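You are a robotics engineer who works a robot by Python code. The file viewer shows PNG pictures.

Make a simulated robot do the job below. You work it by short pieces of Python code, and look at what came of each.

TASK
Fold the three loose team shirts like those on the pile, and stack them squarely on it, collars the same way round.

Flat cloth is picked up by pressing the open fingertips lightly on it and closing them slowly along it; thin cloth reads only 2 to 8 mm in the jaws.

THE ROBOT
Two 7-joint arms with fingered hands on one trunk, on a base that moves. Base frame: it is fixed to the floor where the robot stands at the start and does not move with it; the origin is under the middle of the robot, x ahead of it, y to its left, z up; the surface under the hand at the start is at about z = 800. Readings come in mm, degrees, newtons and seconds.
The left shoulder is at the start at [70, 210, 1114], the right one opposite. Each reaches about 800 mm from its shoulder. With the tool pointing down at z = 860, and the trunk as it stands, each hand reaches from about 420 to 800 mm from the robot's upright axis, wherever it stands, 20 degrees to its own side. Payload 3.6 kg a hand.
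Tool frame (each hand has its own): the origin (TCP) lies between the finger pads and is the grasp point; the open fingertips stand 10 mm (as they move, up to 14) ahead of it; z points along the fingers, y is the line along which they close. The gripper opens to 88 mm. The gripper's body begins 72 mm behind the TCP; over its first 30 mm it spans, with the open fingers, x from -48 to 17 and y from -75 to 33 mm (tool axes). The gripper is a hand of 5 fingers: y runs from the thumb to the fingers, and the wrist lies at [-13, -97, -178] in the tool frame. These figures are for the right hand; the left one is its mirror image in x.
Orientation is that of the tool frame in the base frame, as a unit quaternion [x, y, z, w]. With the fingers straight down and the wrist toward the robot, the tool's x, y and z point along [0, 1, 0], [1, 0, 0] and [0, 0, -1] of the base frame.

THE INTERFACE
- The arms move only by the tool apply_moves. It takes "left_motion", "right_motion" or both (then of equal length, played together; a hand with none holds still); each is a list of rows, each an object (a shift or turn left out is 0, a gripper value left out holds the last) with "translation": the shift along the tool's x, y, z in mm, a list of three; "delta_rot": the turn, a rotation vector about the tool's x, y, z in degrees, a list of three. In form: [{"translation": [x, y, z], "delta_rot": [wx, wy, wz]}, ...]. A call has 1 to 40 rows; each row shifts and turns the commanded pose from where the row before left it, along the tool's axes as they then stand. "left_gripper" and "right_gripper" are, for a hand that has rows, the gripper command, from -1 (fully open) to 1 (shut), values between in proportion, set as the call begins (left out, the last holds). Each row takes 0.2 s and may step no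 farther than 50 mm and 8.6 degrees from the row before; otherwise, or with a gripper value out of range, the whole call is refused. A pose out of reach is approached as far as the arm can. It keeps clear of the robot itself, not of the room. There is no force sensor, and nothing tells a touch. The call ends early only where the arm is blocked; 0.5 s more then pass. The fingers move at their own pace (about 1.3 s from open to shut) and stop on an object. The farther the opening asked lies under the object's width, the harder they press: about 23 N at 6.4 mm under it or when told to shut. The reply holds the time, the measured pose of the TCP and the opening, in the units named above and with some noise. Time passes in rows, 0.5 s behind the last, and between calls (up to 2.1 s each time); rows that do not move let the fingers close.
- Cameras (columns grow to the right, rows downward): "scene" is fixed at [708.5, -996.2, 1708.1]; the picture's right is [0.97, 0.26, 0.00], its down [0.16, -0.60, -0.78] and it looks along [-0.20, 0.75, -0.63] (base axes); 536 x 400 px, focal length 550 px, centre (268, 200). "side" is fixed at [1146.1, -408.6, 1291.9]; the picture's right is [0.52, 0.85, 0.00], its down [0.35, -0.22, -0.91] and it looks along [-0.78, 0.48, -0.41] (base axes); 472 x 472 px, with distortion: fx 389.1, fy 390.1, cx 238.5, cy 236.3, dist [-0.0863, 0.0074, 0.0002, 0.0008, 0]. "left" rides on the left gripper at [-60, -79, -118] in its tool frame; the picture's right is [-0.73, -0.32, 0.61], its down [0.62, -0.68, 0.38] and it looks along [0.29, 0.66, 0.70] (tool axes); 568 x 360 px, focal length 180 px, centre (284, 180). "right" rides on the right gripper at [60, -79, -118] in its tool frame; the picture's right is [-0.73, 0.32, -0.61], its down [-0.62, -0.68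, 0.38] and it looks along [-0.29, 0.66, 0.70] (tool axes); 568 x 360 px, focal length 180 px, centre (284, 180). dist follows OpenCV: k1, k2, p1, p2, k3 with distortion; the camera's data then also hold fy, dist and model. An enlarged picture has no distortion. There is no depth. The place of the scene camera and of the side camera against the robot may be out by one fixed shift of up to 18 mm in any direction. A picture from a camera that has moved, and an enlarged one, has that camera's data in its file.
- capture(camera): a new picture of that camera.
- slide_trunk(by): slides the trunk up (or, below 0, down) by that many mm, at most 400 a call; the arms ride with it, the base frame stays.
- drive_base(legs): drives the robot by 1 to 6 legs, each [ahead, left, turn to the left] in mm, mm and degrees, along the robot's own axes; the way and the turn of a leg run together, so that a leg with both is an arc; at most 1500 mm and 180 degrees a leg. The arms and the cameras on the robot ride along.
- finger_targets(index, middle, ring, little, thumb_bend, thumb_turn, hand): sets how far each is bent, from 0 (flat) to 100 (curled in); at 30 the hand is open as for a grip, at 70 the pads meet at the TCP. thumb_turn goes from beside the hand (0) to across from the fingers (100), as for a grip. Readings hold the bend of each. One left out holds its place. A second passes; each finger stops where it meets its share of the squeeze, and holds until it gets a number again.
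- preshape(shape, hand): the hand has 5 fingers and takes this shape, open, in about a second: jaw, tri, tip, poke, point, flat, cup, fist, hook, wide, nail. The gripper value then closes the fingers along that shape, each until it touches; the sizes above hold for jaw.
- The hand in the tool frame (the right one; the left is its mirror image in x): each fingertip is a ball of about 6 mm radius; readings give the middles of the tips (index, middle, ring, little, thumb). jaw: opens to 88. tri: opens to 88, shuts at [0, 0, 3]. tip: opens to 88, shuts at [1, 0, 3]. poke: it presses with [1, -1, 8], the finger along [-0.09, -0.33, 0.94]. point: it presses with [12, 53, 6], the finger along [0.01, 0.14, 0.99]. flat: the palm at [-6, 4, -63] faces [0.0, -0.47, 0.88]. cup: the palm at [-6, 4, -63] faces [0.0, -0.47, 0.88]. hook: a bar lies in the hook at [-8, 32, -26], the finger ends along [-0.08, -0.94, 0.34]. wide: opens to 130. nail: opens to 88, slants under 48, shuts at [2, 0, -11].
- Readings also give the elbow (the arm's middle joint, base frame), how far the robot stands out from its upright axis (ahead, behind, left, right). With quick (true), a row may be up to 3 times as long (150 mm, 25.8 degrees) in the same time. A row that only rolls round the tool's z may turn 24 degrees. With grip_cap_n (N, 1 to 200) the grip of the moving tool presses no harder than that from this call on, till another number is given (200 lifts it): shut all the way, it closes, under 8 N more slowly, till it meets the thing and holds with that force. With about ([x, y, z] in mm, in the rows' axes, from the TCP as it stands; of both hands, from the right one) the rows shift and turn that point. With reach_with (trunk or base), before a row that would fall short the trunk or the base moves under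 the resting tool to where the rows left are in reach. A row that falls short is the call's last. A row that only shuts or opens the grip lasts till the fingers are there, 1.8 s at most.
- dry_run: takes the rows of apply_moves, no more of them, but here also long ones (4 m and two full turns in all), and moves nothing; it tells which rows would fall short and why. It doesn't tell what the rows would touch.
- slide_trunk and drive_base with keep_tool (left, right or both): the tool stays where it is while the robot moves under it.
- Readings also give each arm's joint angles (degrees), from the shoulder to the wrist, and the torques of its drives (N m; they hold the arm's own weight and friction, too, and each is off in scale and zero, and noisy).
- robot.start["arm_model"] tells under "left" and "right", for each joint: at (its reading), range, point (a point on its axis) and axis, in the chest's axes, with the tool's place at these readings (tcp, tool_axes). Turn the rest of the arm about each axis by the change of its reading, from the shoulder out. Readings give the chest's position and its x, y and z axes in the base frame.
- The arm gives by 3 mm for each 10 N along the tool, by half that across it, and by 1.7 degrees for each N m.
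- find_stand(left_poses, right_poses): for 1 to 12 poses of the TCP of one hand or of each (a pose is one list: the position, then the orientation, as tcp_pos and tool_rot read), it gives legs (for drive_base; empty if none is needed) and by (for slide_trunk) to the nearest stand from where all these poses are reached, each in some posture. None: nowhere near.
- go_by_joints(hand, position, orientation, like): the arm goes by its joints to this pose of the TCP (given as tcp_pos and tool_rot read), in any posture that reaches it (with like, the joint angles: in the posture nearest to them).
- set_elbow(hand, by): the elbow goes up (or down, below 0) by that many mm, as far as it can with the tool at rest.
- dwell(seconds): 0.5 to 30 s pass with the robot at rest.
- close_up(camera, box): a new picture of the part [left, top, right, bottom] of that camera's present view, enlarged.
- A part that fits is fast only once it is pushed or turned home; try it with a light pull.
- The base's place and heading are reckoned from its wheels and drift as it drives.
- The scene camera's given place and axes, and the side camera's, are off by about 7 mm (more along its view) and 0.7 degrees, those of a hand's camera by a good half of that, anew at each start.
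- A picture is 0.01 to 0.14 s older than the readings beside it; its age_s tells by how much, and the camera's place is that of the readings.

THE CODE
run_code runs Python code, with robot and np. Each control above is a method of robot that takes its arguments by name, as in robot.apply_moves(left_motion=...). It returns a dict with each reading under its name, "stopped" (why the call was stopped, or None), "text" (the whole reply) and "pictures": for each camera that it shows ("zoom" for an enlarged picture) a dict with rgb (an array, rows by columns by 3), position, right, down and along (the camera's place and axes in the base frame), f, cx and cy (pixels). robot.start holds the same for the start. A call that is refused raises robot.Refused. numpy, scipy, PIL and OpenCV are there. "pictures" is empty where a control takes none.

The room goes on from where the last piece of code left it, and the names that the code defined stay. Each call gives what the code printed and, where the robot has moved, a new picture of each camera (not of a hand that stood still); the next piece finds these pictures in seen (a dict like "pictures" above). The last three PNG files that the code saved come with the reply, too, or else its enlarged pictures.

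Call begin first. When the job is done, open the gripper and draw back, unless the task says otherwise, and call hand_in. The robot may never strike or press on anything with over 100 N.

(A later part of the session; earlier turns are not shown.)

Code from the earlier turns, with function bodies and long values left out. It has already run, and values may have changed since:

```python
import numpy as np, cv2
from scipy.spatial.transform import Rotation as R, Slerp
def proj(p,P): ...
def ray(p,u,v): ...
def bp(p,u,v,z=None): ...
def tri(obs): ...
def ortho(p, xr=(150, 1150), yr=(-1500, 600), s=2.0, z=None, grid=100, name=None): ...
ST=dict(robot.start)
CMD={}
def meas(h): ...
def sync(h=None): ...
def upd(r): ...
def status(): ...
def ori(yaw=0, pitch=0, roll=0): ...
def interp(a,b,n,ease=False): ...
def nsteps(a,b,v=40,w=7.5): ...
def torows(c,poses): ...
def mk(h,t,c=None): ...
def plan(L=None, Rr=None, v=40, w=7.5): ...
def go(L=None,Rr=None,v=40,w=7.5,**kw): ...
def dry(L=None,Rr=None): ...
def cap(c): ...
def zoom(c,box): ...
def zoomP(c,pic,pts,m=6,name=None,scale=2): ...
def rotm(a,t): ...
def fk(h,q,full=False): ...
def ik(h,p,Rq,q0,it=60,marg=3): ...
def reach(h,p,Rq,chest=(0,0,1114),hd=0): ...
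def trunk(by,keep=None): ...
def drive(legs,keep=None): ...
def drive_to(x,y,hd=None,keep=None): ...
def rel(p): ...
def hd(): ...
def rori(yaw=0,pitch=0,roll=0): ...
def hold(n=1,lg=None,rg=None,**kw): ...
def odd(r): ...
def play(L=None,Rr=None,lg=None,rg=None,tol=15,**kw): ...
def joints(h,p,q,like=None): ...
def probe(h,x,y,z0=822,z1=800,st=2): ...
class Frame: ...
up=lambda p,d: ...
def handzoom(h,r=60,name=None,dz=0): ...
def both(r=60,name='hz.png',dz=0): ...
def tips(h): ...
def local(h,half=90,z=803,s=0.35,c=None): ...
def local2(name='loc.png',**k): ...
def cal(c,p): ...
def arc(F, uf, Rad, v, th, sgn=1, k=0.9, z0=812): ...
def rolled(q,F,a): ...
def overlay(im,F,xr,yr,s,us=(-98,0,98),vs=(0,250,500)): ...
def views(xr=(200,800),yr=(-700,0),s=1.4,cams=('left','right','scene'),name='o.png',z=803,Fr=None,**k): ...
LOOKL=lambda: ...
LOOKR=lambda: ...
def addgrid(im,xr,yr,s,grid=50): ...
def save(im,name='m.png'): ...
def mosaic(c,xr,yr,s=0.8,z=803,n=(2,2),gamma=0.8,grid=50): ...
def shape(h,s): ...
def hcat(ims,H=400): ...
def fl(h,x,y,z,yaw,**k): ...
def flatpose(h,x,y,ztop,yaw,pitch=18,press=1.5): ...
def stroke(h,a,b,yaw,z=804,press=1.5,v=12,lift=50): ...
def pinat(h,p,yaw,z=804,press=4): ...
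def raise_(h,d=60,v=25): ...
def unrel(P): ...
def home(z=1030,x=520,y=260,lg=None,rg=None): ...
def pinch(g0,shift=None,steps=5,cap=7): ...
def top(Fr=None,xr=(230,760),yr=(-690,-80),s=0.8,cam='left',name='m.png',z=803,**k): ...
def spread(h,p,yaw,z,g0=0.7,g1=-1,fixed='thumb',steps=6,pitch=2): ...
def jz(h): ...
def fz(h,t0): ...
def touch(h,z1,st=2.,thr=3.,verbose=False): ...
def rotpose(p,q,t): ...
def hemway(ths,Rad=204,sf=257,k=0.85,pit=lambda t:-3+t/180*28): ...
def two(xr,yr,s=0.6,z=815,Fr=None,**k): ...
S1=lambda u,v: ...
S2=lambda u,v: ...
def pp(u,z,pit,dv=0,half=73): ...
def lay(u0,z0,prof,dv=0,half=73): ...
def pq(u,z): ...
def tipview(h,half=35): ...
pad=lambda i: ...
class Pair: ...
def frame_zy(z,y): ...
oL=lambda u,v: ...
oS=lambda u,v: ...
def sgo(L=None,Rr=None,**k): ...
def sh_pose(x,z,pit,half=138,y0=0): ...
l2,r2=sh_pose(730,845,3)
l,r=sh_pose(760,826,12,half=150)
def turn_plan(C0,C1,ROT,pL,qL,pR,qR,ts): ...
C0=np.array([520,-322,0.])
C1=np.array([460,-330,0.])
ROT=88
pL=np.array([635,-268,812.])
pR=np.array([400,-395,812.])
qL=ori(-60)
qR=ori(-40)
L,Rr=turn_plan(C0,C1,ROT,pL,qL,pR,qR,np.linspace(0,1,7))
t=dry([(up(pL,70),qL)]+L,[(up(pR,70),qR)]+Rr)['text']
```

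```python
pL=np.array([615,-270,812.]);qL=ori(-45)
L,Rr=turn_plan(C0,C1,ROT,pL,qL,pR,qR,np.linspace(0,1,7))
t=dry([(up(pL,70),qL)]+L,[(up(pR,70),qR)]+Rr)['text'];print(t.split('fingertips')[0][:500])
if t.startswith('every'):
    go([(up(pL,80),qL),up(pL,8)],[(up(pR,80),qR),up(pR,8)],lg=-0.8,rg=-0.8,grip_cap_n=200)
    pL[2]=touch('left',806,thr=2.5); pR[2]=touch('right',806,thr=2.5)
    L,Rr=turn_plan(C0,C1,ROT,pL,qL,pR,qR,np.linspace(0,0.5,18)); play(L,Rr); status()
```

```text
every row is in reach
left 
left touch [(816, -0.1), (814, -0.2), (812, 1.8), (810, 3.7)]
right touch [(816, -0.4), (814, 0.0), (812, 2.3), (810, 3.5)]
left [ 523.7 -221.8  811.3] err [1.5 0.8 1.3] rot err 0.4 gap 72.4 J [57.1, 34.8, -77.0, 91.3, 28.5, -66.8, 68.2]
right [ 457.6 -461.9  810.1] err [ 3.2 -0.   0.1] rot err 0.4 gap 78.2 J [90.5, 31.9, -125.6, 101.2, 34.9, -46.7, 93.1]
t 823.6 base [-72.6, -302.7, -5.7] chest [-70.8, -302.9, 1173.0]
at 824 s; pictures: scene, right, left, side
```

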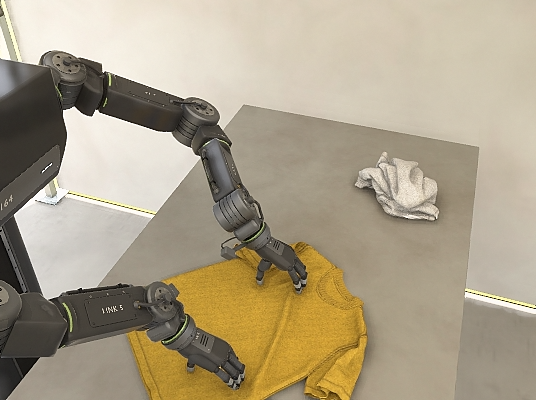

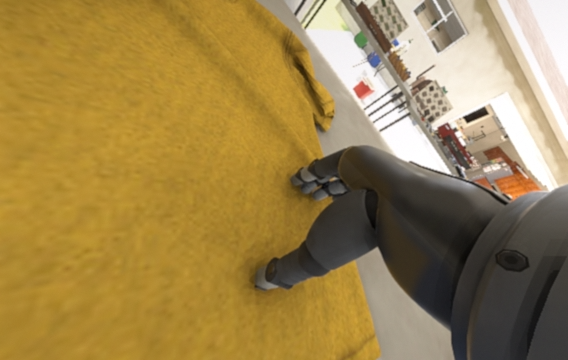

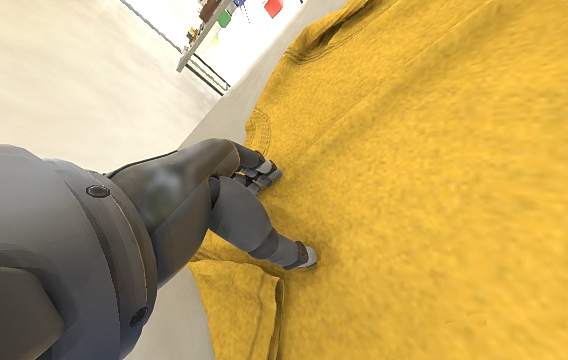

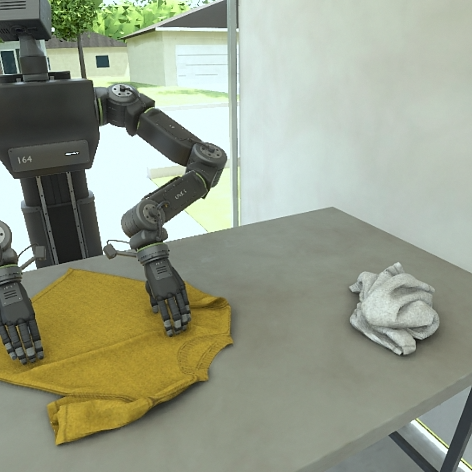

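```python
L,Rr=turn_plan(C0,C1,ROT,pL,qL,pR,qR,np.linspace(0.5,1,18)[1:]); play(L,Rr)
sgo([up(CMD['left'][0],50)+[20,0,0]],[up(CMD['right'][0],50)],v=15)
trunk(45); home(x=520,y=290,z=1040); drive_to(-190,-330)
two((170,800),(-660,-20),s=1.0,z=803)
```

```text
at 838 s; pictures: scene, right, left, side, m.png
```

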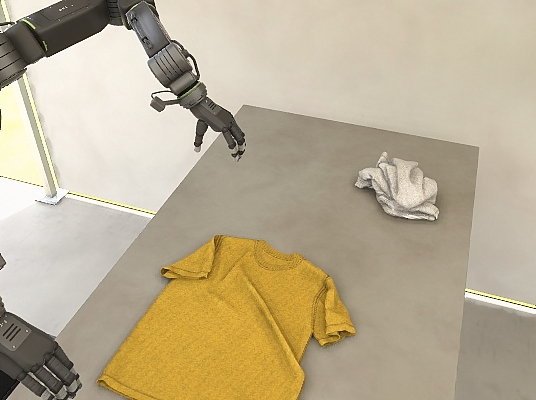

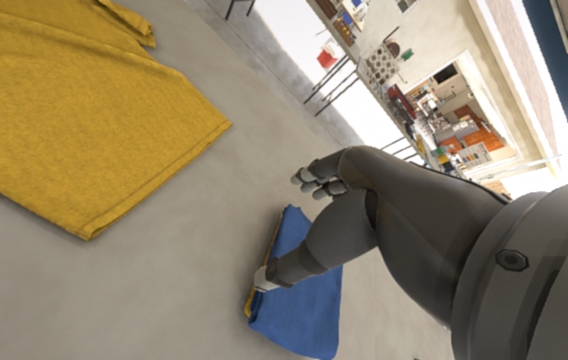

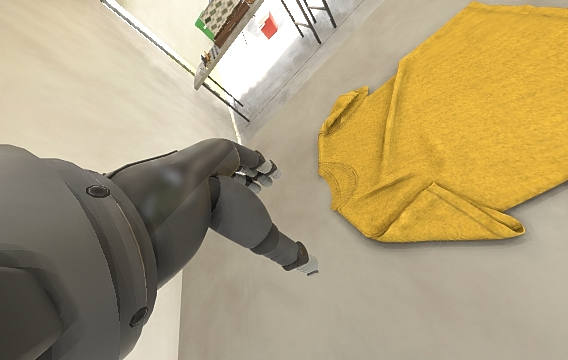

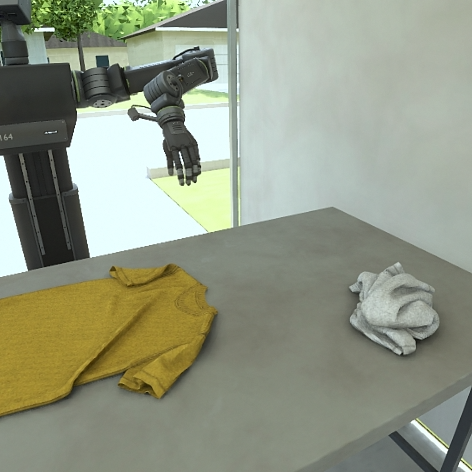

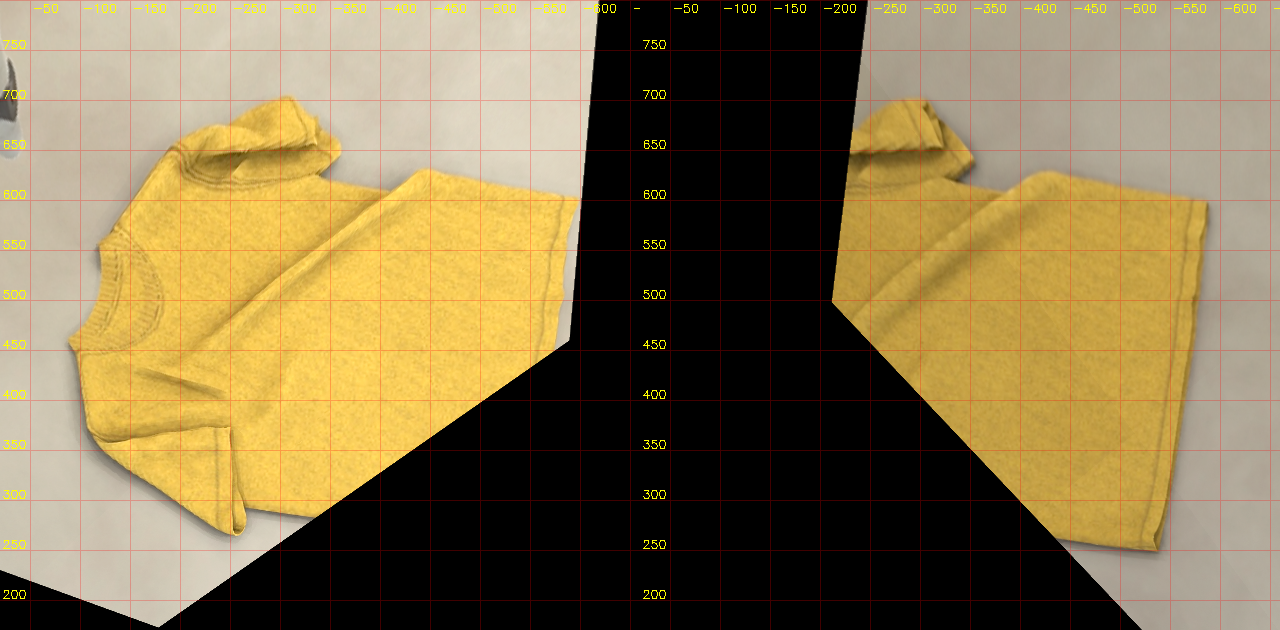

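```python
def press(h,p,yaw,g=0.5,z0=822,thr=2.5,pitch=0):
    k='L' if h=='left' else 'Rr'; gk='lg' if h=='left' else 'rg'
    sgo(**{k:[([p[0],p[1],z0+50],ori(yaw,pitch)),[p[0],p[1],z0]],gk:g},grip_cap_n=200)
    return touch(h,804,thr=thr)
def slide(h,d,v=5):
    k='L' if h=='left' else 'Rr'; sgo(**{k:[CMD[h][0]+[d[0],d[1],0]]},v=v)
drive_to(-75,-320); trunk(-40)
press('right',(480,-440),10,g=-0.5,z0=818,thr=3.5)
press('left',(585,-220),-10,g=0.2,z0=818,thr=2)
slide('left',(30,34)); raise_('left',60); raise_('right',60)
home(x=540,y=290,z=1020)
save(mosaic('left',(200,800),(-620,-40),s=0.9))
```

```text
right touch [(814, -0.6), (812, 0.2), (810, 3.1), (808, 6.6)]
left touch [(814, -0.6), (812, 0.4), (810, 1.8), (808, 5.2)]
at 862 s; pictures: scene, right, left, side, m.png
```

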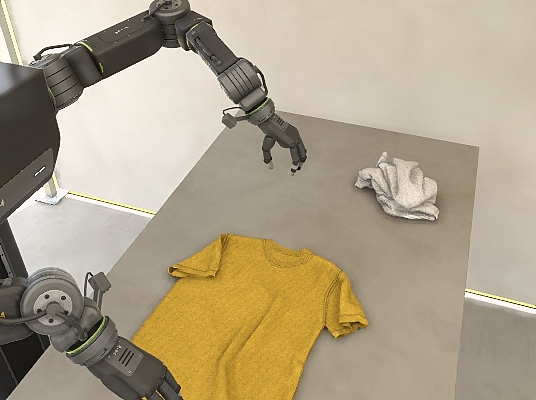

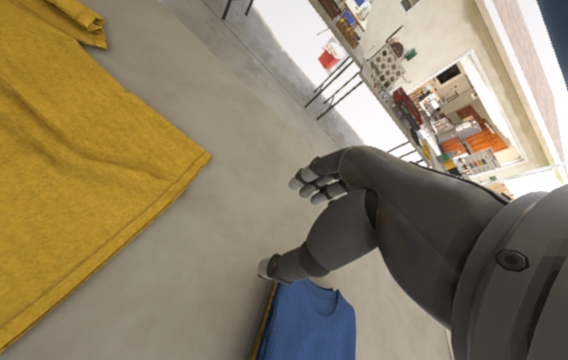

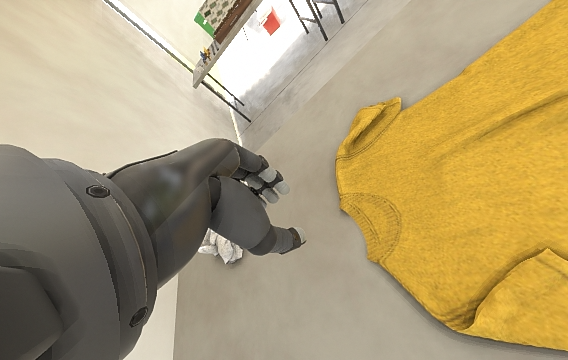

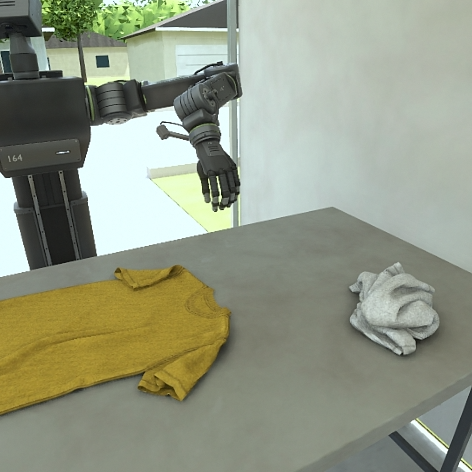

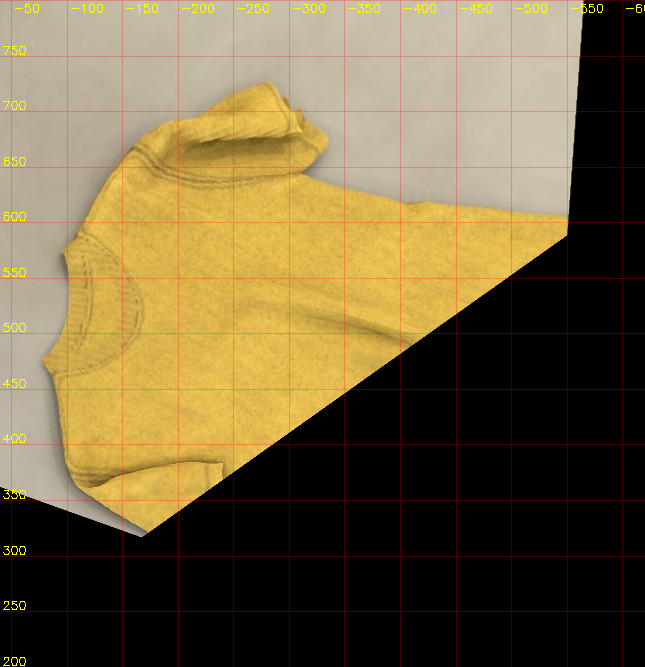

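```python
print(status())
import inspect
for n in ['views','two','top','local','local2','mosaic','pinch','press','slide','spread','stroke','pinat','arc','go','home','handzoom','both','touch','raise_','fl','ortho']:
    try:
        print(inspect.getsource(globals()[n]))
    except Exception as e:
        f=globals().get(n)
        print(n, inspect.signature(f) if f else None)
```

```text
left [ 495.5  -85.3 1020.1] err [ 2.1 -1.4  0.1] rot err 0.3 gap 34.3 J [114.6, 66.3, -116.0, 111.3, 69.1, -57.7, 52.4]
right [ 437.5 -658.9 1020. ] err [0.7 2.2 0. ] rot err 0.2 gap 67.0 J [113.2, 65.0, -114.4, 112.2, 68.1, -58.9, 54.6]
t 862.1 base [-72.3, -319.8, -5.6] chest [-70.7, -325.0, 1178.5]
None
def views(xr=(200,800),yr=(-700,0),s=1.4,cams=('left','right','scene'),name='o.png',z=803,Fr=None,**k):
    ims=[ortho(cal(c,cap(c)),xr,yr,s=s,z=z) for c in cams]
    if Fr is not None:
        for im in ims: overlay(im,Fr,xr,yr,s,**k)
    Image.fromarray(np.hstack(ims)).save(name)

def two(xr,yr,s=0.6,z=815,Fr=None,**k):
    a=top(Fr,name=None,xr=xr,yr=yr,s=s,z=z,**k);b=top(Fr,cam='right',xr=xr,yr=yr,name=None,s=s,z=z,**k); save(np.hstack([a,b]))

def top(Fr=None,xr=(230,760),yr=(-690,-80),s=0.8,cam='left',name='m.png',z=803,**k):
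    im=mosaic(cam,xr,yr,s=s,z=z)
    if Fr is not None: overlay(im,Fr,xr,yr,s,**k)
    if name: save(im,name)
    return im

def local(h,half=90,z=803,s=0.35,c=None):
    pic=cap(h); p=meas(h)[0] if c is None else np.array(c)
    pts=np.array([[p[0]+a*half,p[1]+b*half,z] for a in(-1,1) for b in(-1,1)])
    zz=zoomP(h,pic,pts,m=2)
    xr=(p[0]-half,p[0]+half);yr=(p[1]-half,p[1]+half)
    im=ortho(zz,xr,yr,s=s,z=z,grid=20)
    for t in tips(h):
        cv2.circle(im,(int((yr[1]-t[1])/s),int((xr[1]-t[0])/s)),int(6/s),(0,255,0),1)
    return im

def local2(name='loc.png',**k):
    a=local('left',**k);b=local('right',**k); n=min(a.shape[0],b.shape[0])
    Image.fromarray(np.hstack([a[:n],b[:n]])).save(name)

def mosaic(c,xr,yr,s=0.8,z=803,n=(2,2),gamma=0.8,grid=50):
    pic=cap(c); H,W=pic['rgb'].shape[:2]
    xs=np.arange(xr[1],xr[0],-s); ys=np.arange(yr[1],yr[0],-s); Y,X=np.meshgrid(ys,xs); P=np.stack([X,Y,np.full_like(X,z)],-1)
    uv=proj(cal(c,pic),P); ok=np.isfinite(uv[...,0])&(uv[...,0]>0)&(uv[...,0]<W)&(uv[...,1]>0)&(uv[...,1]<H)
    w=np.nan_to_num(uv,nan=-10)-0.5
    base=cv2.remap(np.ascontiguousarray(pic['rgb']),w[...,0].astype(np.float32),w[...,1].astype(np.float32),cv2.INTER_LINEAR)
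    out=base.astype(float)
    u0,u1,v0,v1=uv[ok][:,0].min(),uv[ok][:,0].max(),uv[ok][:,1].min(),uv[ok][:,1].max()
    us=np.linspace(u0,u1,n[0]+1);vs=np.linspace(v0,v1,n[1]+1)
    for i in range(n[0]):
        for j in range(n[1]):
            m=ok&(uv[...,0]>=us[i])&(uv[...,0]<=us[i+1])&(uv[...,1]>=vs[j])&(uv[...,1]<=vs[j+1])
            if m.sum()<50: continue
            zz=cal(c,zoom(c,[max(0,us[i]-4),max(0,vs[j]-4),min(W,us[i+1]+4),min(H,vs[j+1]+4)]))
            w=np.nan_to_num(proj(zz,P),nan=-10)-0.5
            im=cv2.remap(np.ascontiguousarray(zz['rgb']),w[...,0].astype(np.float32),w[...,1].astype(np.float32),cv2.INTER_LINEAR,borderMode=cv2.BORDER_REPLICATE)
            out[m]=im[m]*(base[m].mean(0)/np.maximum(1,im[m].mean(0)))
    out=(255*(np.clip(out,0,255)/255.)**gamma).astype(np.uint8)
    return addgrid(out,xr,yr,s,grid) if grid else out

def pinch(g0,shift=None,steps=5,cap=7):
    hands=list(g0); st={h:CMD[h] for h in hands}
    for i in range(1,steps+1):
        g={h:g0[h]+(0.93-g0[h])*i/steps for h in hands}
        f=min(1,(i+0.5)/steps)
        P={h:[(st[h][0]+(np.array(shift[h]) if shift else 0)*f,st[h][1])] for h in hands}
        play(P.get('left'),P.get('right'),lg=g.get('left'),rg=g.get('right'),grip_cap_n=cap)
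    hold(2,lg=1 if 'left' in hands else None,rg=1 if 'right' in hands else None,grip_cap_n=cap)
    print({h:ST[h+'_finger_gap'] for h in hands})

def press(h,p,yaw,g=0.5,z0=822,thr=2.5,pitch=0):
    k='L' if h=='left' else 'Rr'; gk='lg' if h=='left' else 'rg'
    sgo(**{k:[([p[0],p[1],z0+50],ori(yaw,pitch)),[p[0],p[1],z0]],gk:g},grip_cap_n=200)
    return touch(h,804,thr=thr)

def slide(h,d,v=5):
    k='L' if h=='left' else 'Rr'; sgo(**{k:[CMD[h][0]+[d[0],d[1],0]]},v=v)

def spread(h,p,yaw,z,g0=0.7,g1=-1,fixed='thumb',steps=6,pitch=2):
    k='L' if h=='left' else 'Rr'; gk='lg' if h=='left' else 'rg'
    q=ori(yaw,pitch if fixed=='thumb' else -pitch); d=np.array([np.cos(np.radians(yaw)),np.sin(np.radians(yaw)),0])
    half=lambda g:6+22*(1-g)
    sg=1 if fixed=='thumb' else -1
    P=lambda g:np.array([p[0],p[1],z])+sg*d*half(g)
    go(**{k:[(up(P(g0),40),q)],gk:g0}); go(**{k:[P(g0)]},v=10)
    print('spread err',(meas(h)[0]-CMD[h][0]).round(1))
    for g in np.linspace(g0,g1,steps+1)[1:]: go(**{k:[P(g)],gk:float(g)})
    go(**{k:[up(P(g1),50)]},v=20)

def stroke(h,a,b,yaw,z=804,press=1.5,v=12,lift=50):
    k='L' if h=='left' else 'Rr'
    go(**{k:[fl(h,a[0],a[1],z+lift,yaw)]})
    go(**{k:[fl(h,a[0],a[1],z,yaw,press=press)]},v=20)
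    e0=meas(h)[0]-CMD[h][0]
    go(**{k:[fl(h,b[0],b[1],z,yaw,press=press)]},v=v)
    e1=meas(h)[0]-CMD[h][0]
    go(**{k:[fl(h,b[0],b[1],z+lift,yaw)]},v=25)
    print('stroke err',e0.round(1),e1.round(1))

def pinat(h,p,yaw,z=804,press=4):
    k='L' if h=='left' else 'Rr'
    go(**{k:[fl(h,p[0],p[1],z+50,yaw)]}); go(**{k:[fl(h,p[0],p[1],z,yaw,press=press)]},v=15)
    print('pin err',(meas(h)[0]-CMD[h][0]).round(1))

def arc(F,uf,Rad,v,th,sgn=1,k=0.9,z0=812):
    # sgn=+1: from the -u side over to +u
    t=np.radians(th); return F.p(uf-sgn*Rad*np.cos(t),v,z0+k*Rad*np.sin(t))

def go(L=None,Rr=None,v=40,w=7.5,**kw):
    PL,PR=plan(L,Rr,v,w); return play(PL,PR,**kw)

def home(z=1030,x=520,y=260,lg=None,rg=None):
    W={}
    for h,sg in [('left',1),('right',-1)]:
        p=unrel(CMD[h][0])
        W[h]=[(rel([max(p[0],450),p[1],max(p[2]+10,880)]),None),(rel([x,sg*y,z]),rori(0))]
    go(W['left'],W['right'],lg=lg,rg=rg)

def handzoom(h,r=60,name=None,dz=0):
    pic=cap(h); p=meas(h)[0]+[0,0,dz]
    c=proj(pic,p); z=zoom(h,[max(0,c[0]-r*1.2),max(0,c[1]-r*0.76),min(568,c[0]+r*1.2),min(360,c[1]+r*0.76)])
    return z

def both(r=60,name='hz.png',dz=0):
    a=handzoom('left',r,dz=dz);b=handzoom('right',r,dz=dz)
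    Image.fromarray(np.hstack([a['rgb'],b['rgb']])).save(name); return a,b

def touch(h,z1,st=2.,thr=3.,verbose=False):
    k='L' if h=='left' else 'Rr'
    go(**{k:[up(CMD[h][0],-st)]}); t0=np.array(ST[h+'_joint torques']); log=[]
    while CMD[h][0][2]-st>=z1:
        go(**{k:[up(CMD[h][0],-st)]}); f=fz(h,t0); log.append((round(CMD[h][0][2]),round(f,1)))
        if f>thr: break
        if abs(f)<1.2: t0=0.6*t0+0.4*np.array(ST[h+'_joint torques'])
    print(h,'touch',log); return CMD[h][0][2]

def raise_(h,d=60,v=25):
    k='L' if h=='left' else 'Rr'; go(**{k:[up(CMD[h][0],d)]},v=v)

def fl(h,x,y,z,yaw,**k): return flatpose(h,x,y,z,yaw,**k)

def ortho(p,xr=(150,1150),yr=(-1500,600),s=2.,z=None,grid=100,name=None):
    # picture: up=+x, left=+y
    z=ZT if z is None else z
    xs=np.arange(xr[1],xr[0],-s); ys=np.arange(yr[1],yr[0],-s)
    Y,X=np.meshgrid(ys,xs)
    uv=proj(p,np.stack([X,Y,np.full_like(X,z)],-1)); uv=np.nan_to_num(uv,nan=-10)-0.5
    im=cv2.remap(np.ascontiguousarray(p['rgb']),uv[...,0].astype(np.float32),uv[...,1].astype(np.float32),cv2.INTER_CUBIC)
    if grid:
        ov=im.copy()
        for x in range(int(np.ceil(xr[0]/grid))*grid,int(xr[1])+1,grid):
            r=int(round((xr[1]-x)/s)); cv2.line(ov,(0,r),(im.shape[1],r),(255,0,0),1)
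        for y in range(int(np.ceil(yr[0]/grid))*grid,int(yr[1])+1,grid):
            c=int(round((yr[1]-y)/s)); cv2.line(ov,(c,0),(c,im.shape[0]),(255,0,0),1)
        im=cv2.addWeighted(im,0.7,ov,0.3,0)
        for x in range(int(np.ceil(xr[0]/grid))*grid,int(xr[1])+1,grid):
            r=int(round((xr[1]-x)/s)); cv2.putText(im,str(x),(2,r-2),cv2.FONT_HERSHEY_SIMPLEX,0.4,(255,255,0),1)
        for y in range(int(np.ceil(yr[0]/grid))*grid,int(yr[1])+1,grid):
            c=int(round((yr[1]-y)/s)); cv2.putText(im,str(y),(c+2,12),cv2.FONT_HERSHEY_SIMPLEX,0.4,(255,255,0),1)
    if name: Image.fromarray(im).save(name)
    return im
at 862 s; pictures: none, as the robot has not moved
```

```python
two((150,820),(-680,20),s=0.9,z=803)
import os
print(os.getcwd())
a=cap('scene');b=cap('side')
save(hcat([a['rgb'],b['rgb']]),'fx.png') if 'name' in inspect.signature(save).parameters or True else None
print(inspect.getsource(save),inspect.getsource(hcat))
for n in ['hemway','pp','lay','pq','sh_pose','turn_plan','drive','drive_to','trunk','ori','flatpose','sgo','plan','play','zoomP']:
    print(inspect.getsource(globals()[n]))
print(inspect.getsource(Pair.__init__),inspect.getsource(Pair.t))
```

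```text
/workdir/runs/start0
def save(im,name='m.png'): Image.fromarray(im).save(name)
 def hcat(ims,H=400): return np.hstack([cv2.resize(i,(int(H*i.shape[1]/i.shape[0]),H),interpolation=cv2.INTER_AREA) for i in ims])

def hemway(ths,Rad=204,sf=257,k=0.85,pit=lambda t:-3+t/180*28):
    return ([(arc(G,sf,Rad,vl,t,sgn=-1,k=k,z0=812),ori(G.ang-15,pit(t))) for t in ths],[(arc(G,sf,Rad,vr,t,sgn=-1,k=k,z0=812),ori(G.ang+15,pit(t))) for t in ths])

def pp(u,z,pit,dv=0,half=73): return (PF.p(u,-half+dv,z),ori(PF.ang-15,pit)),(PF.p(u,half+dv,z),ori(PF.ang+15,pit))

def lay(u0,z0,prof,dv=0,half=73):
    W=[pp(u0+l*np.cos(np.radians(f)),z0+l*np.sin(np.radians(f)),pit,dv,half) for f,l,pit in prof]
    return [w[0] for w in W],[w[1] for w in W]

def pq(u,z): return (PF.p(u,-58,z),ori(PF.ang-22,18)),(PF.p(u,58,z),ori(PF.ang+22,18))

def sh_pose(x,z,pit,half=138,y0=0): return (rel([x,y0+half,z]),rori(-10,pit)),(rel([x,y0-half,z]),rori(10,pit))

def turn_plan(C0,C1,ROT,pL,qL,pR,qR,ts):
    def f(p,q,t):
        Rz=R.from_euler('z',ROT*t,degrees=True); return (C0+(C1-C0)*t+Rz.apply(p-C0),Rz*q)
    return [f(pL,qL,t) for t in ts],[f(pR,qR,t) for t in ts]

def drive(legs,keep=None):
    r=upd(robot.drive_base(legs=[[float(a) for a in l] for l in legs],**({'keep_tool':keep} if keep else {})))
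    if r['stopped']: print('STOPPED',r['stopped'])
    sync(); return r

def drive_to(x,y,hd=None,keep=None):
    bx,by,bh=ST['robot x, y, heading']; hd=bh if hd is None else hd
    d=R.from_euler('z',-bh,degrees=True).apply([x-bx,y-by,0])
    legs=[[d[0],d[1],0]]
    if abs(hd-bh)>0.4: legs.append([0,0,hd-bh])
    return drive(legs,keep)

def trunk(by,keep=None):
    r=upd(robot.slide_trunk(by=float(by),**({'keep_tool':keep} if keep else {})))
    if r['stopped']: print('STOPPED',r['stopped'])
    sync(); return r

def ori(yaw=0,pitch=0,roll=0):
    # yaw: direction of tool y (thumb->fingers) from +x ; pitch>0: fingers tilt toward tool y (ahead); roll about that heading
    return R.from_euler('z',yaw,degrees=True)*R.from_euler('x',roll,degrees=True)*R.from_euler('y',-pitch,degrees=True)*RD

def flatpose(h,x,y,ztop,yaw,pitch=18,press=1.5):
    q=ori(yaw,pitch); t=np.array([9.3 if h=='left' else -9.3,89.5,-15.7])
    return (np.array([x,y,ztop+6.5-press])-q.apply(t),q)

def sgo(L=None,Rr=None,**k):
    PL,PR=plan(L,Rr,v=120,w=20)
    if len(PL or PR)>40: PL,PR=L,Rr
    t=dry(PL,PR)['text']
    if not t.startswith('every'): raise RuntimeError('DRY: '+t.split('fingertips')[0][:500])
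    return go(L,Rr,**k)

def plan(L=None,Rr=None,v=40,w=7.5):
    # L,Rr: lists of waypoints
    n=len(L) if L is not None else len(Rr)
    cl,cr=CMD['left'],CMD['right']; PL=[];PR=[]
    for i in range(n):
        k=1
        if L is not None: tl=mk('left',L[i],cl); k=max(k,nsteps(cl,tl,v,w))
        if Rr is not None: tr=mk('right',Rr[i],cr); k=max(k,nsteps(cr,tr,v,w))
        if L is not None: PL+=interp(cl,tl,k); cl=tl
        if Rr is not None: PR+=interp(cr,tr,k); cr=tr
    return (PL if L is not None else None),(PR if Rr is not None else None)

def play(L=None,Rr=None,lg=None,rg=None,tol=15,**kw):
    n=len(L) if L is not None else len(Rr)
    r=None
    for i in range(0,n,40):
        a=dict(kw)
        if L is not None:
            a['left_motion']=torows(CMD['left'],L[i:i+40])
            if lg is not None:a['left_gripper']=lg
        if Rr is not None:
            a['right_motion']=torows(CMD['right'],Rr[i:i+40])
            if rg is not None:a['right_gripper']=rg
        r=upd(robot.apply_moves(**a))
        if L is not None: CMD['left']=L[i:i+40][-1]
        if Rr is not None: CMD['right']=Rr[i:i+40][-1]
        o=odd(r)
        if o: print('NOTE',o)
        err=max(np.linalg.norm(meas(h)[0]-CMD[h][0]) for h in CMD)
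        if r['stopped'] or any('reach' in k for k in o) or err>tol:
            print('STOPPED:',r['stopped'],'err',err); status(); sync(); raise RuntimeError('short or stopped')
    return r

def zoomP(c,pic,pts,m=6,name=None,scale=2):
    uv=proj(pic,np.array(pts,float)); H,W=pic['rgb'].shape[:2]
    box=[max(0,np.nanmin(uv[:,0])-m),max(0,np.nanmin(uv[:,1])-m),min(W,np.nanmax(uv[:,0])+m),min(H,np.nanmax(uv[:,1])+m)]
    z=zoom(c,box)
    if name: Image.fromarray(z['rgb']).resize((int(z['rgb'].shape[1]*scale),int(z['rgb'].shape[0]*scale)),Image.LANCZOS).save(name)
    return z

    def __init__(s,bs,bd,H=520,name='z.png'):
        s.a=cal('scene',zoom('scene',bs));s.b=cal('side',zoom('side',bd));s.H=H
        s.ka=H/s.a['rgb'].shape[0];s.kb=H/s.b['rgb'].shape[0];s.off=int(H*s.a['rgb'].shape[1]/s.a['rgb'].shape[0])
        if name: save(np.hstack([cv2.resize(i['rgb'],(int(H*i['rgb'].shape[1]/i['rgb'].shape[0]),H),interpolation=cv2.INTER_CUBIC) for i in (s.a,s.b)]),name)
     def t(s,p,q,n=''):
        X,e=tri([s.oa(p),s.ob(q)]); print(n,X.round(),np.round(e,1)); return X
at 862 s; pictures: m.png, fx.png
```

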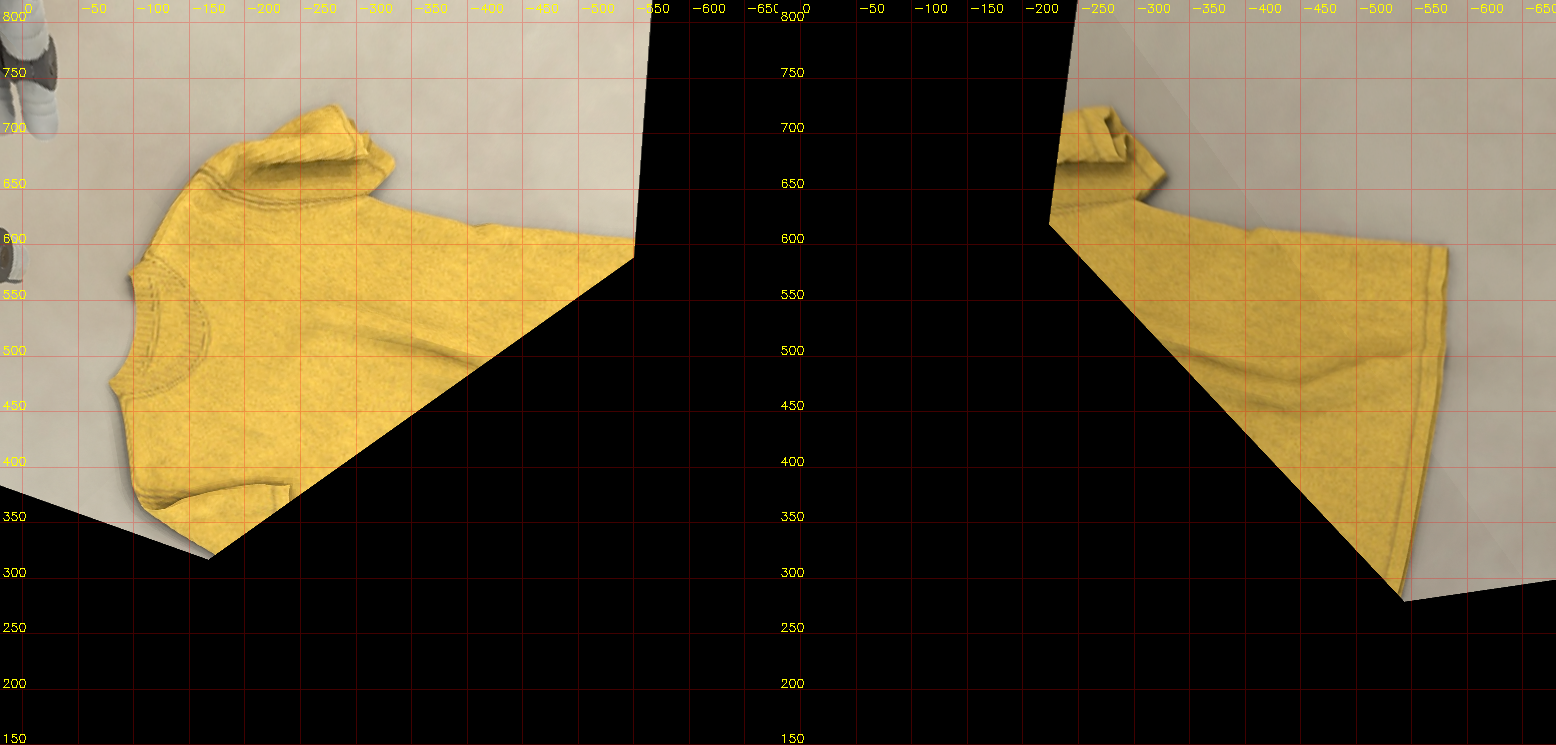

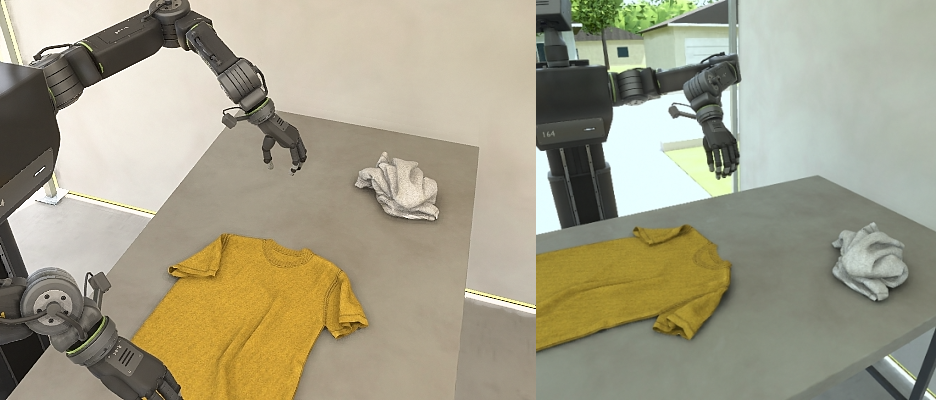

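```python
P1=Pair([150,215,270,305],[85,205,205,275],H=520,name='z1.png')
P2=Pair([290,255,400,350],[100,260,220,355],H=520,name='z2.png')
```

```text
at 862 s; pictures: z1.png, z2.png
```

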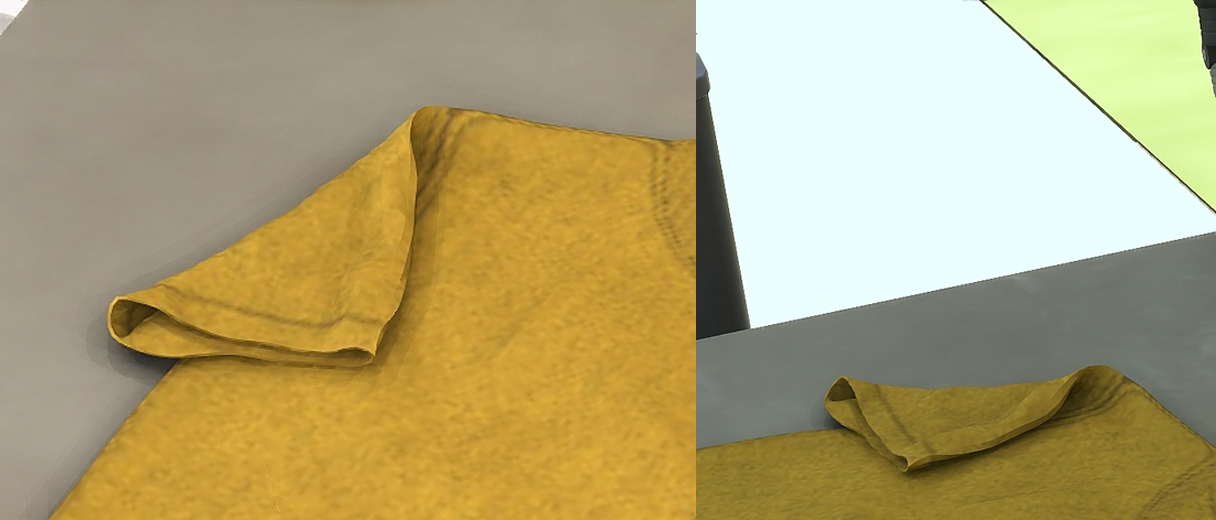

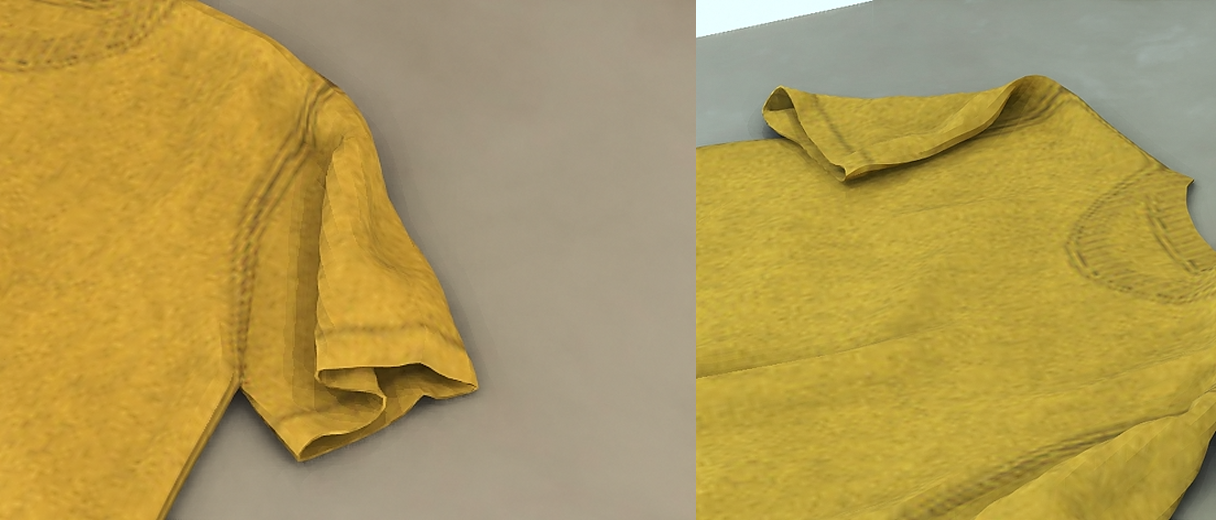

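```python
P1.t((374,360),(907,468),'near cuff top corner')
P1.t((118,298),(838,378),'near cuff loop top')
P1.t((428,108),(1098,367),'shoulder')
P1.t((392,318),(945,455),'edge mid?')
P3=Pair([290,255,400,350],[105,255,215,345],H=520,name='z2.png')
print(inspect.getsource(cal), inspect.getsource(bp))
```

```text
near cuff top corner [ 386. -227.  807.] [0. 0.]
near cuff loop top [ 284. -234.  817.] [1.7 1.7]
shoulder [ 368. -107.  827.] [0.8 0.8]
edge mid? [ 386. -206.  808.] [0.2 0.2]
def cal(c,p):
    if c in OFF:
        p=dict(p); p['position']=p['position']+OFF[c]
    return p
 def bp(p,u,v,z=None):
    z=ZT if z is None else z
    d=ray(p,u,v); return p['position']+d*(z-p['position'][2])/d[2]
at 862 s; pictures: z2.png
```

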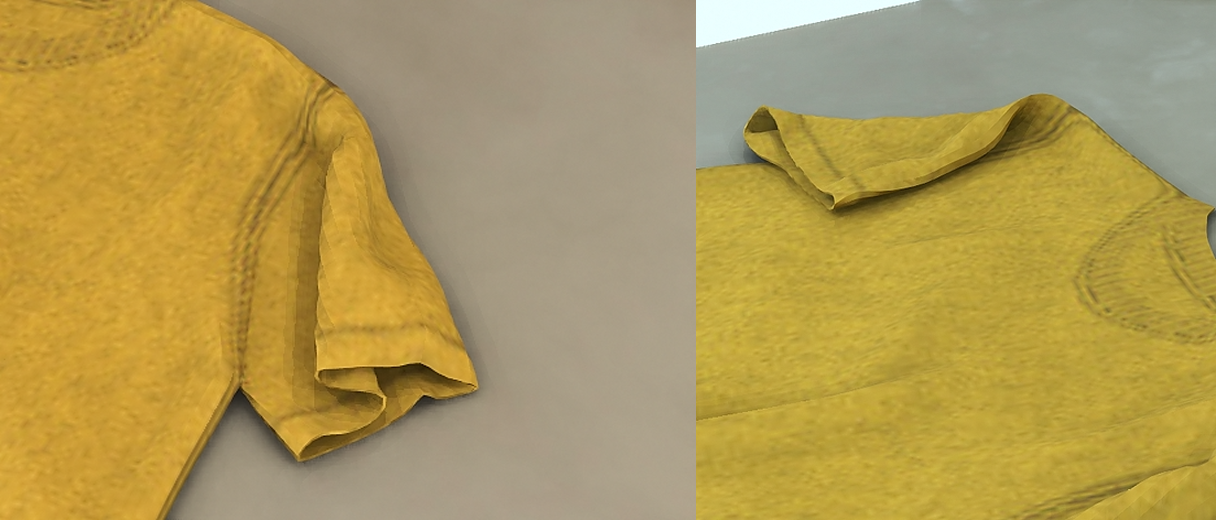

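```python
drive_to(-195,-320); trunk(20)
sgo(L=[([376,-214,900],ori(-8,0)),[376,-214,850]],lg=0.32)
save(local('left',half=110,z=806),'loc.png'); print(tips('left').round())
```

```text
[[ 397. -223.  846.]
 [ 398. -209.  846.]
 [ 401. -196.  849.]
 [ 404. -182.  859.]
 [ 355. -213.  848.]]
at 868 s; pictures: scene, right, left, side, loc.png
```

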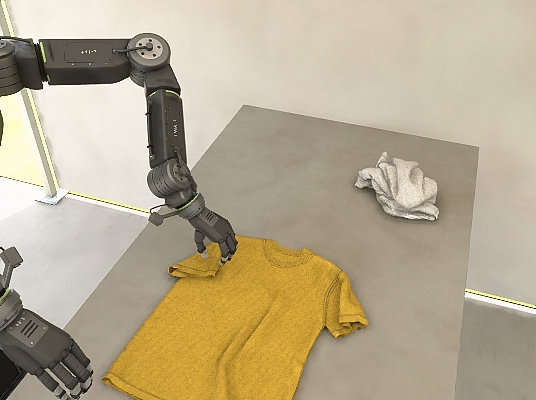

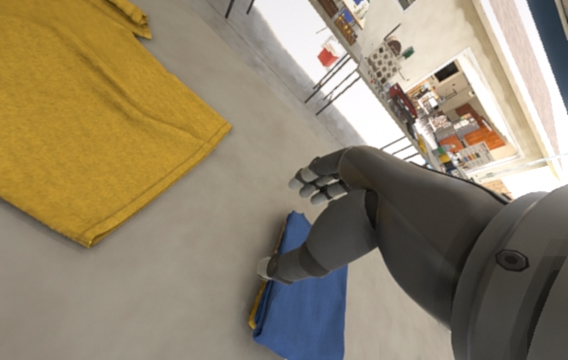

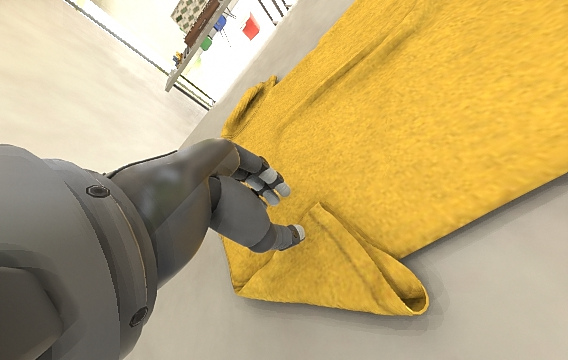

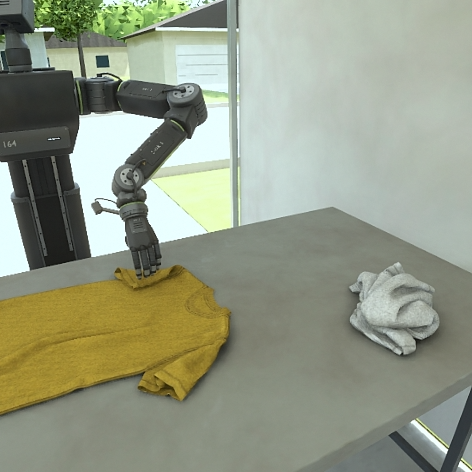

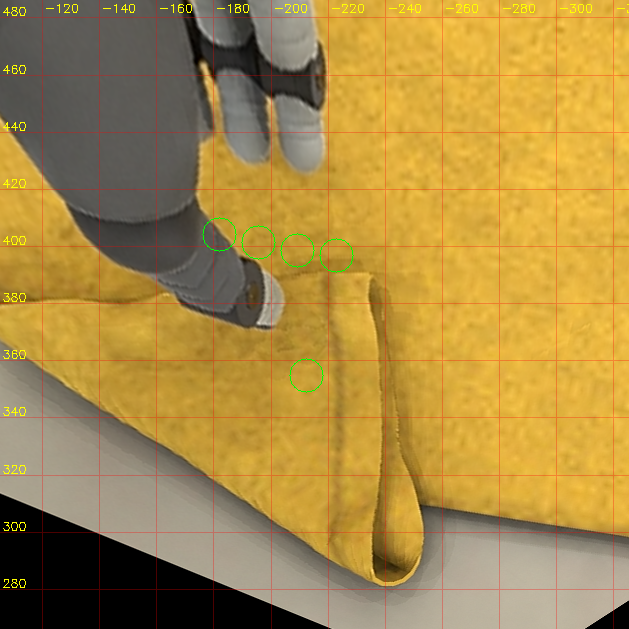

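```python
go(L=[[383,-214,835]]); go(L=[[383,-214,814.5]],v=8)
pinch({'left':0.32},{'left':[-13,2,0]},steps=5,cap=8)
go(L=[CMD['left'][0]+[-6,4,28]],v=10)
print(ST['left_finger_gap'])
P1=Pair([150,200,270,305],[85,225,205,305],H=520,name='z1.png')
```

```text
{'left': 6.8}
6.9
at 876 s; pictures: scene, left, side, z1.png
```

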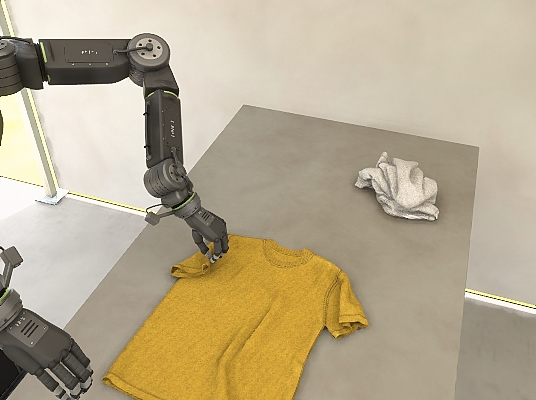

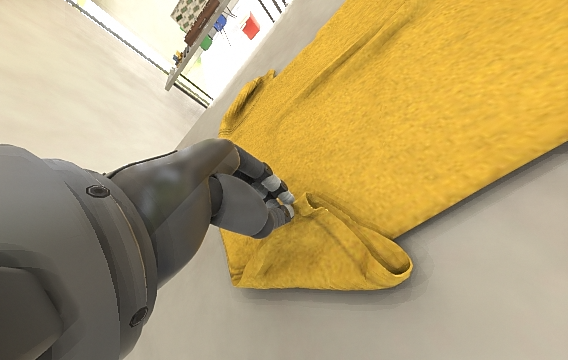

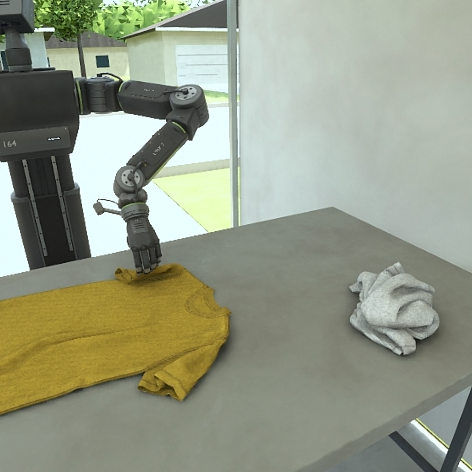

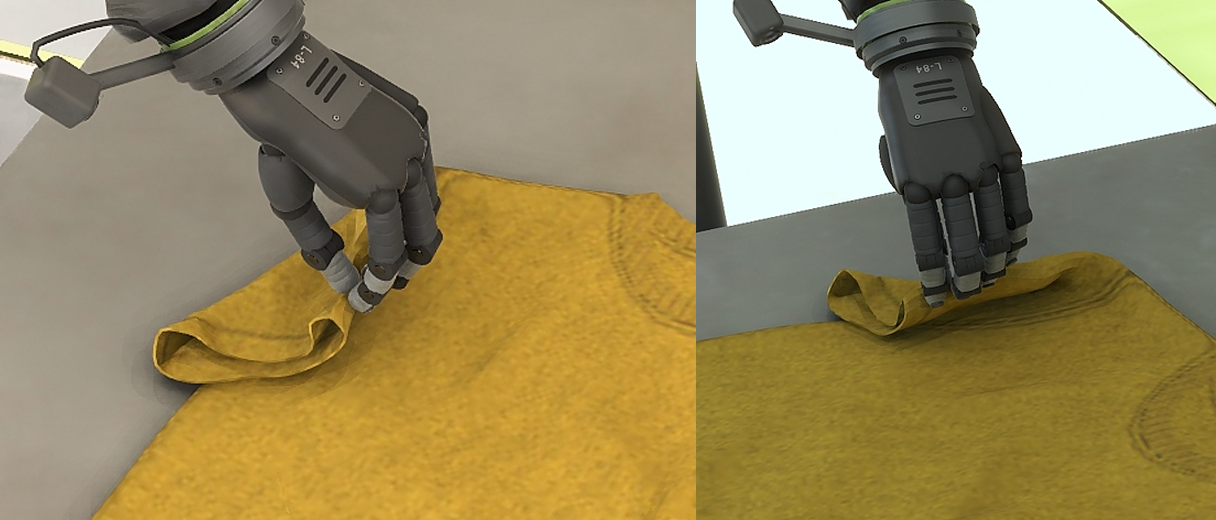

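```python
W=[([350,-200,866],ori(-10,0)),([325,-186,878],ori(-14,0)),([298,-172,872],ori(-18,0)),([272,-158,852],ori(-22,0)),([255,-148,828],ori(-25,0))]
sgo(L=W,v=15)
print(ST['left_finger_gap'])
P1=Pair([130,190,270,305],[75,225,205,305],H=520,name='z1.png')
```

```text
6.9
at 879 s; pictures: scene, left, side, z1.png
```

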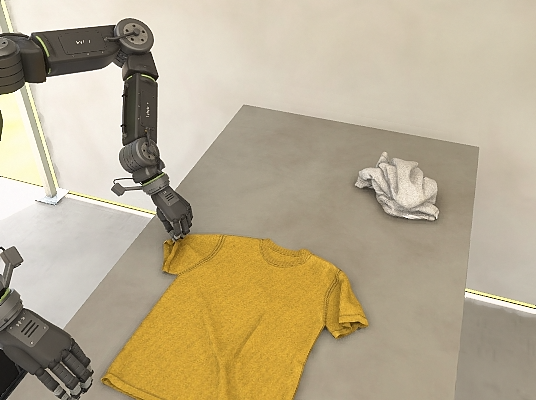

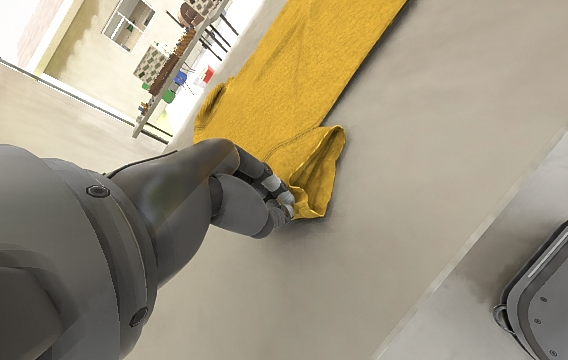

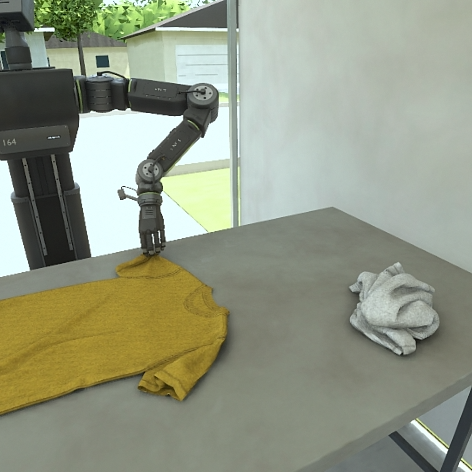

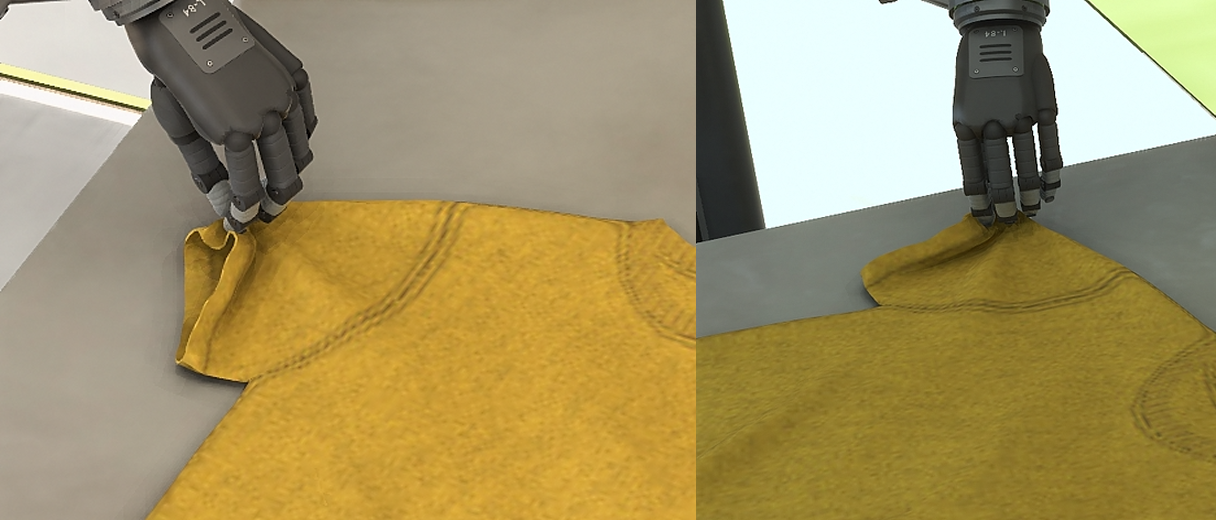

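```python
go(L=[[250,-147,820]],v=8)
hold(3,lg=0.3)
go(L=[[235,-146,817],[195,-146,817]],v=10)
raise_('left',80)
home(z=1030,x=560,y=270)
two((130,820),(-680,20),s=0.9,z=803)
P1=Pair([130,190,270,305],[75,225,205,305],H=520,name='z1.png')
```

```text
at 887 s; pictures: scene, right, left, side, m.png, z1.png
```

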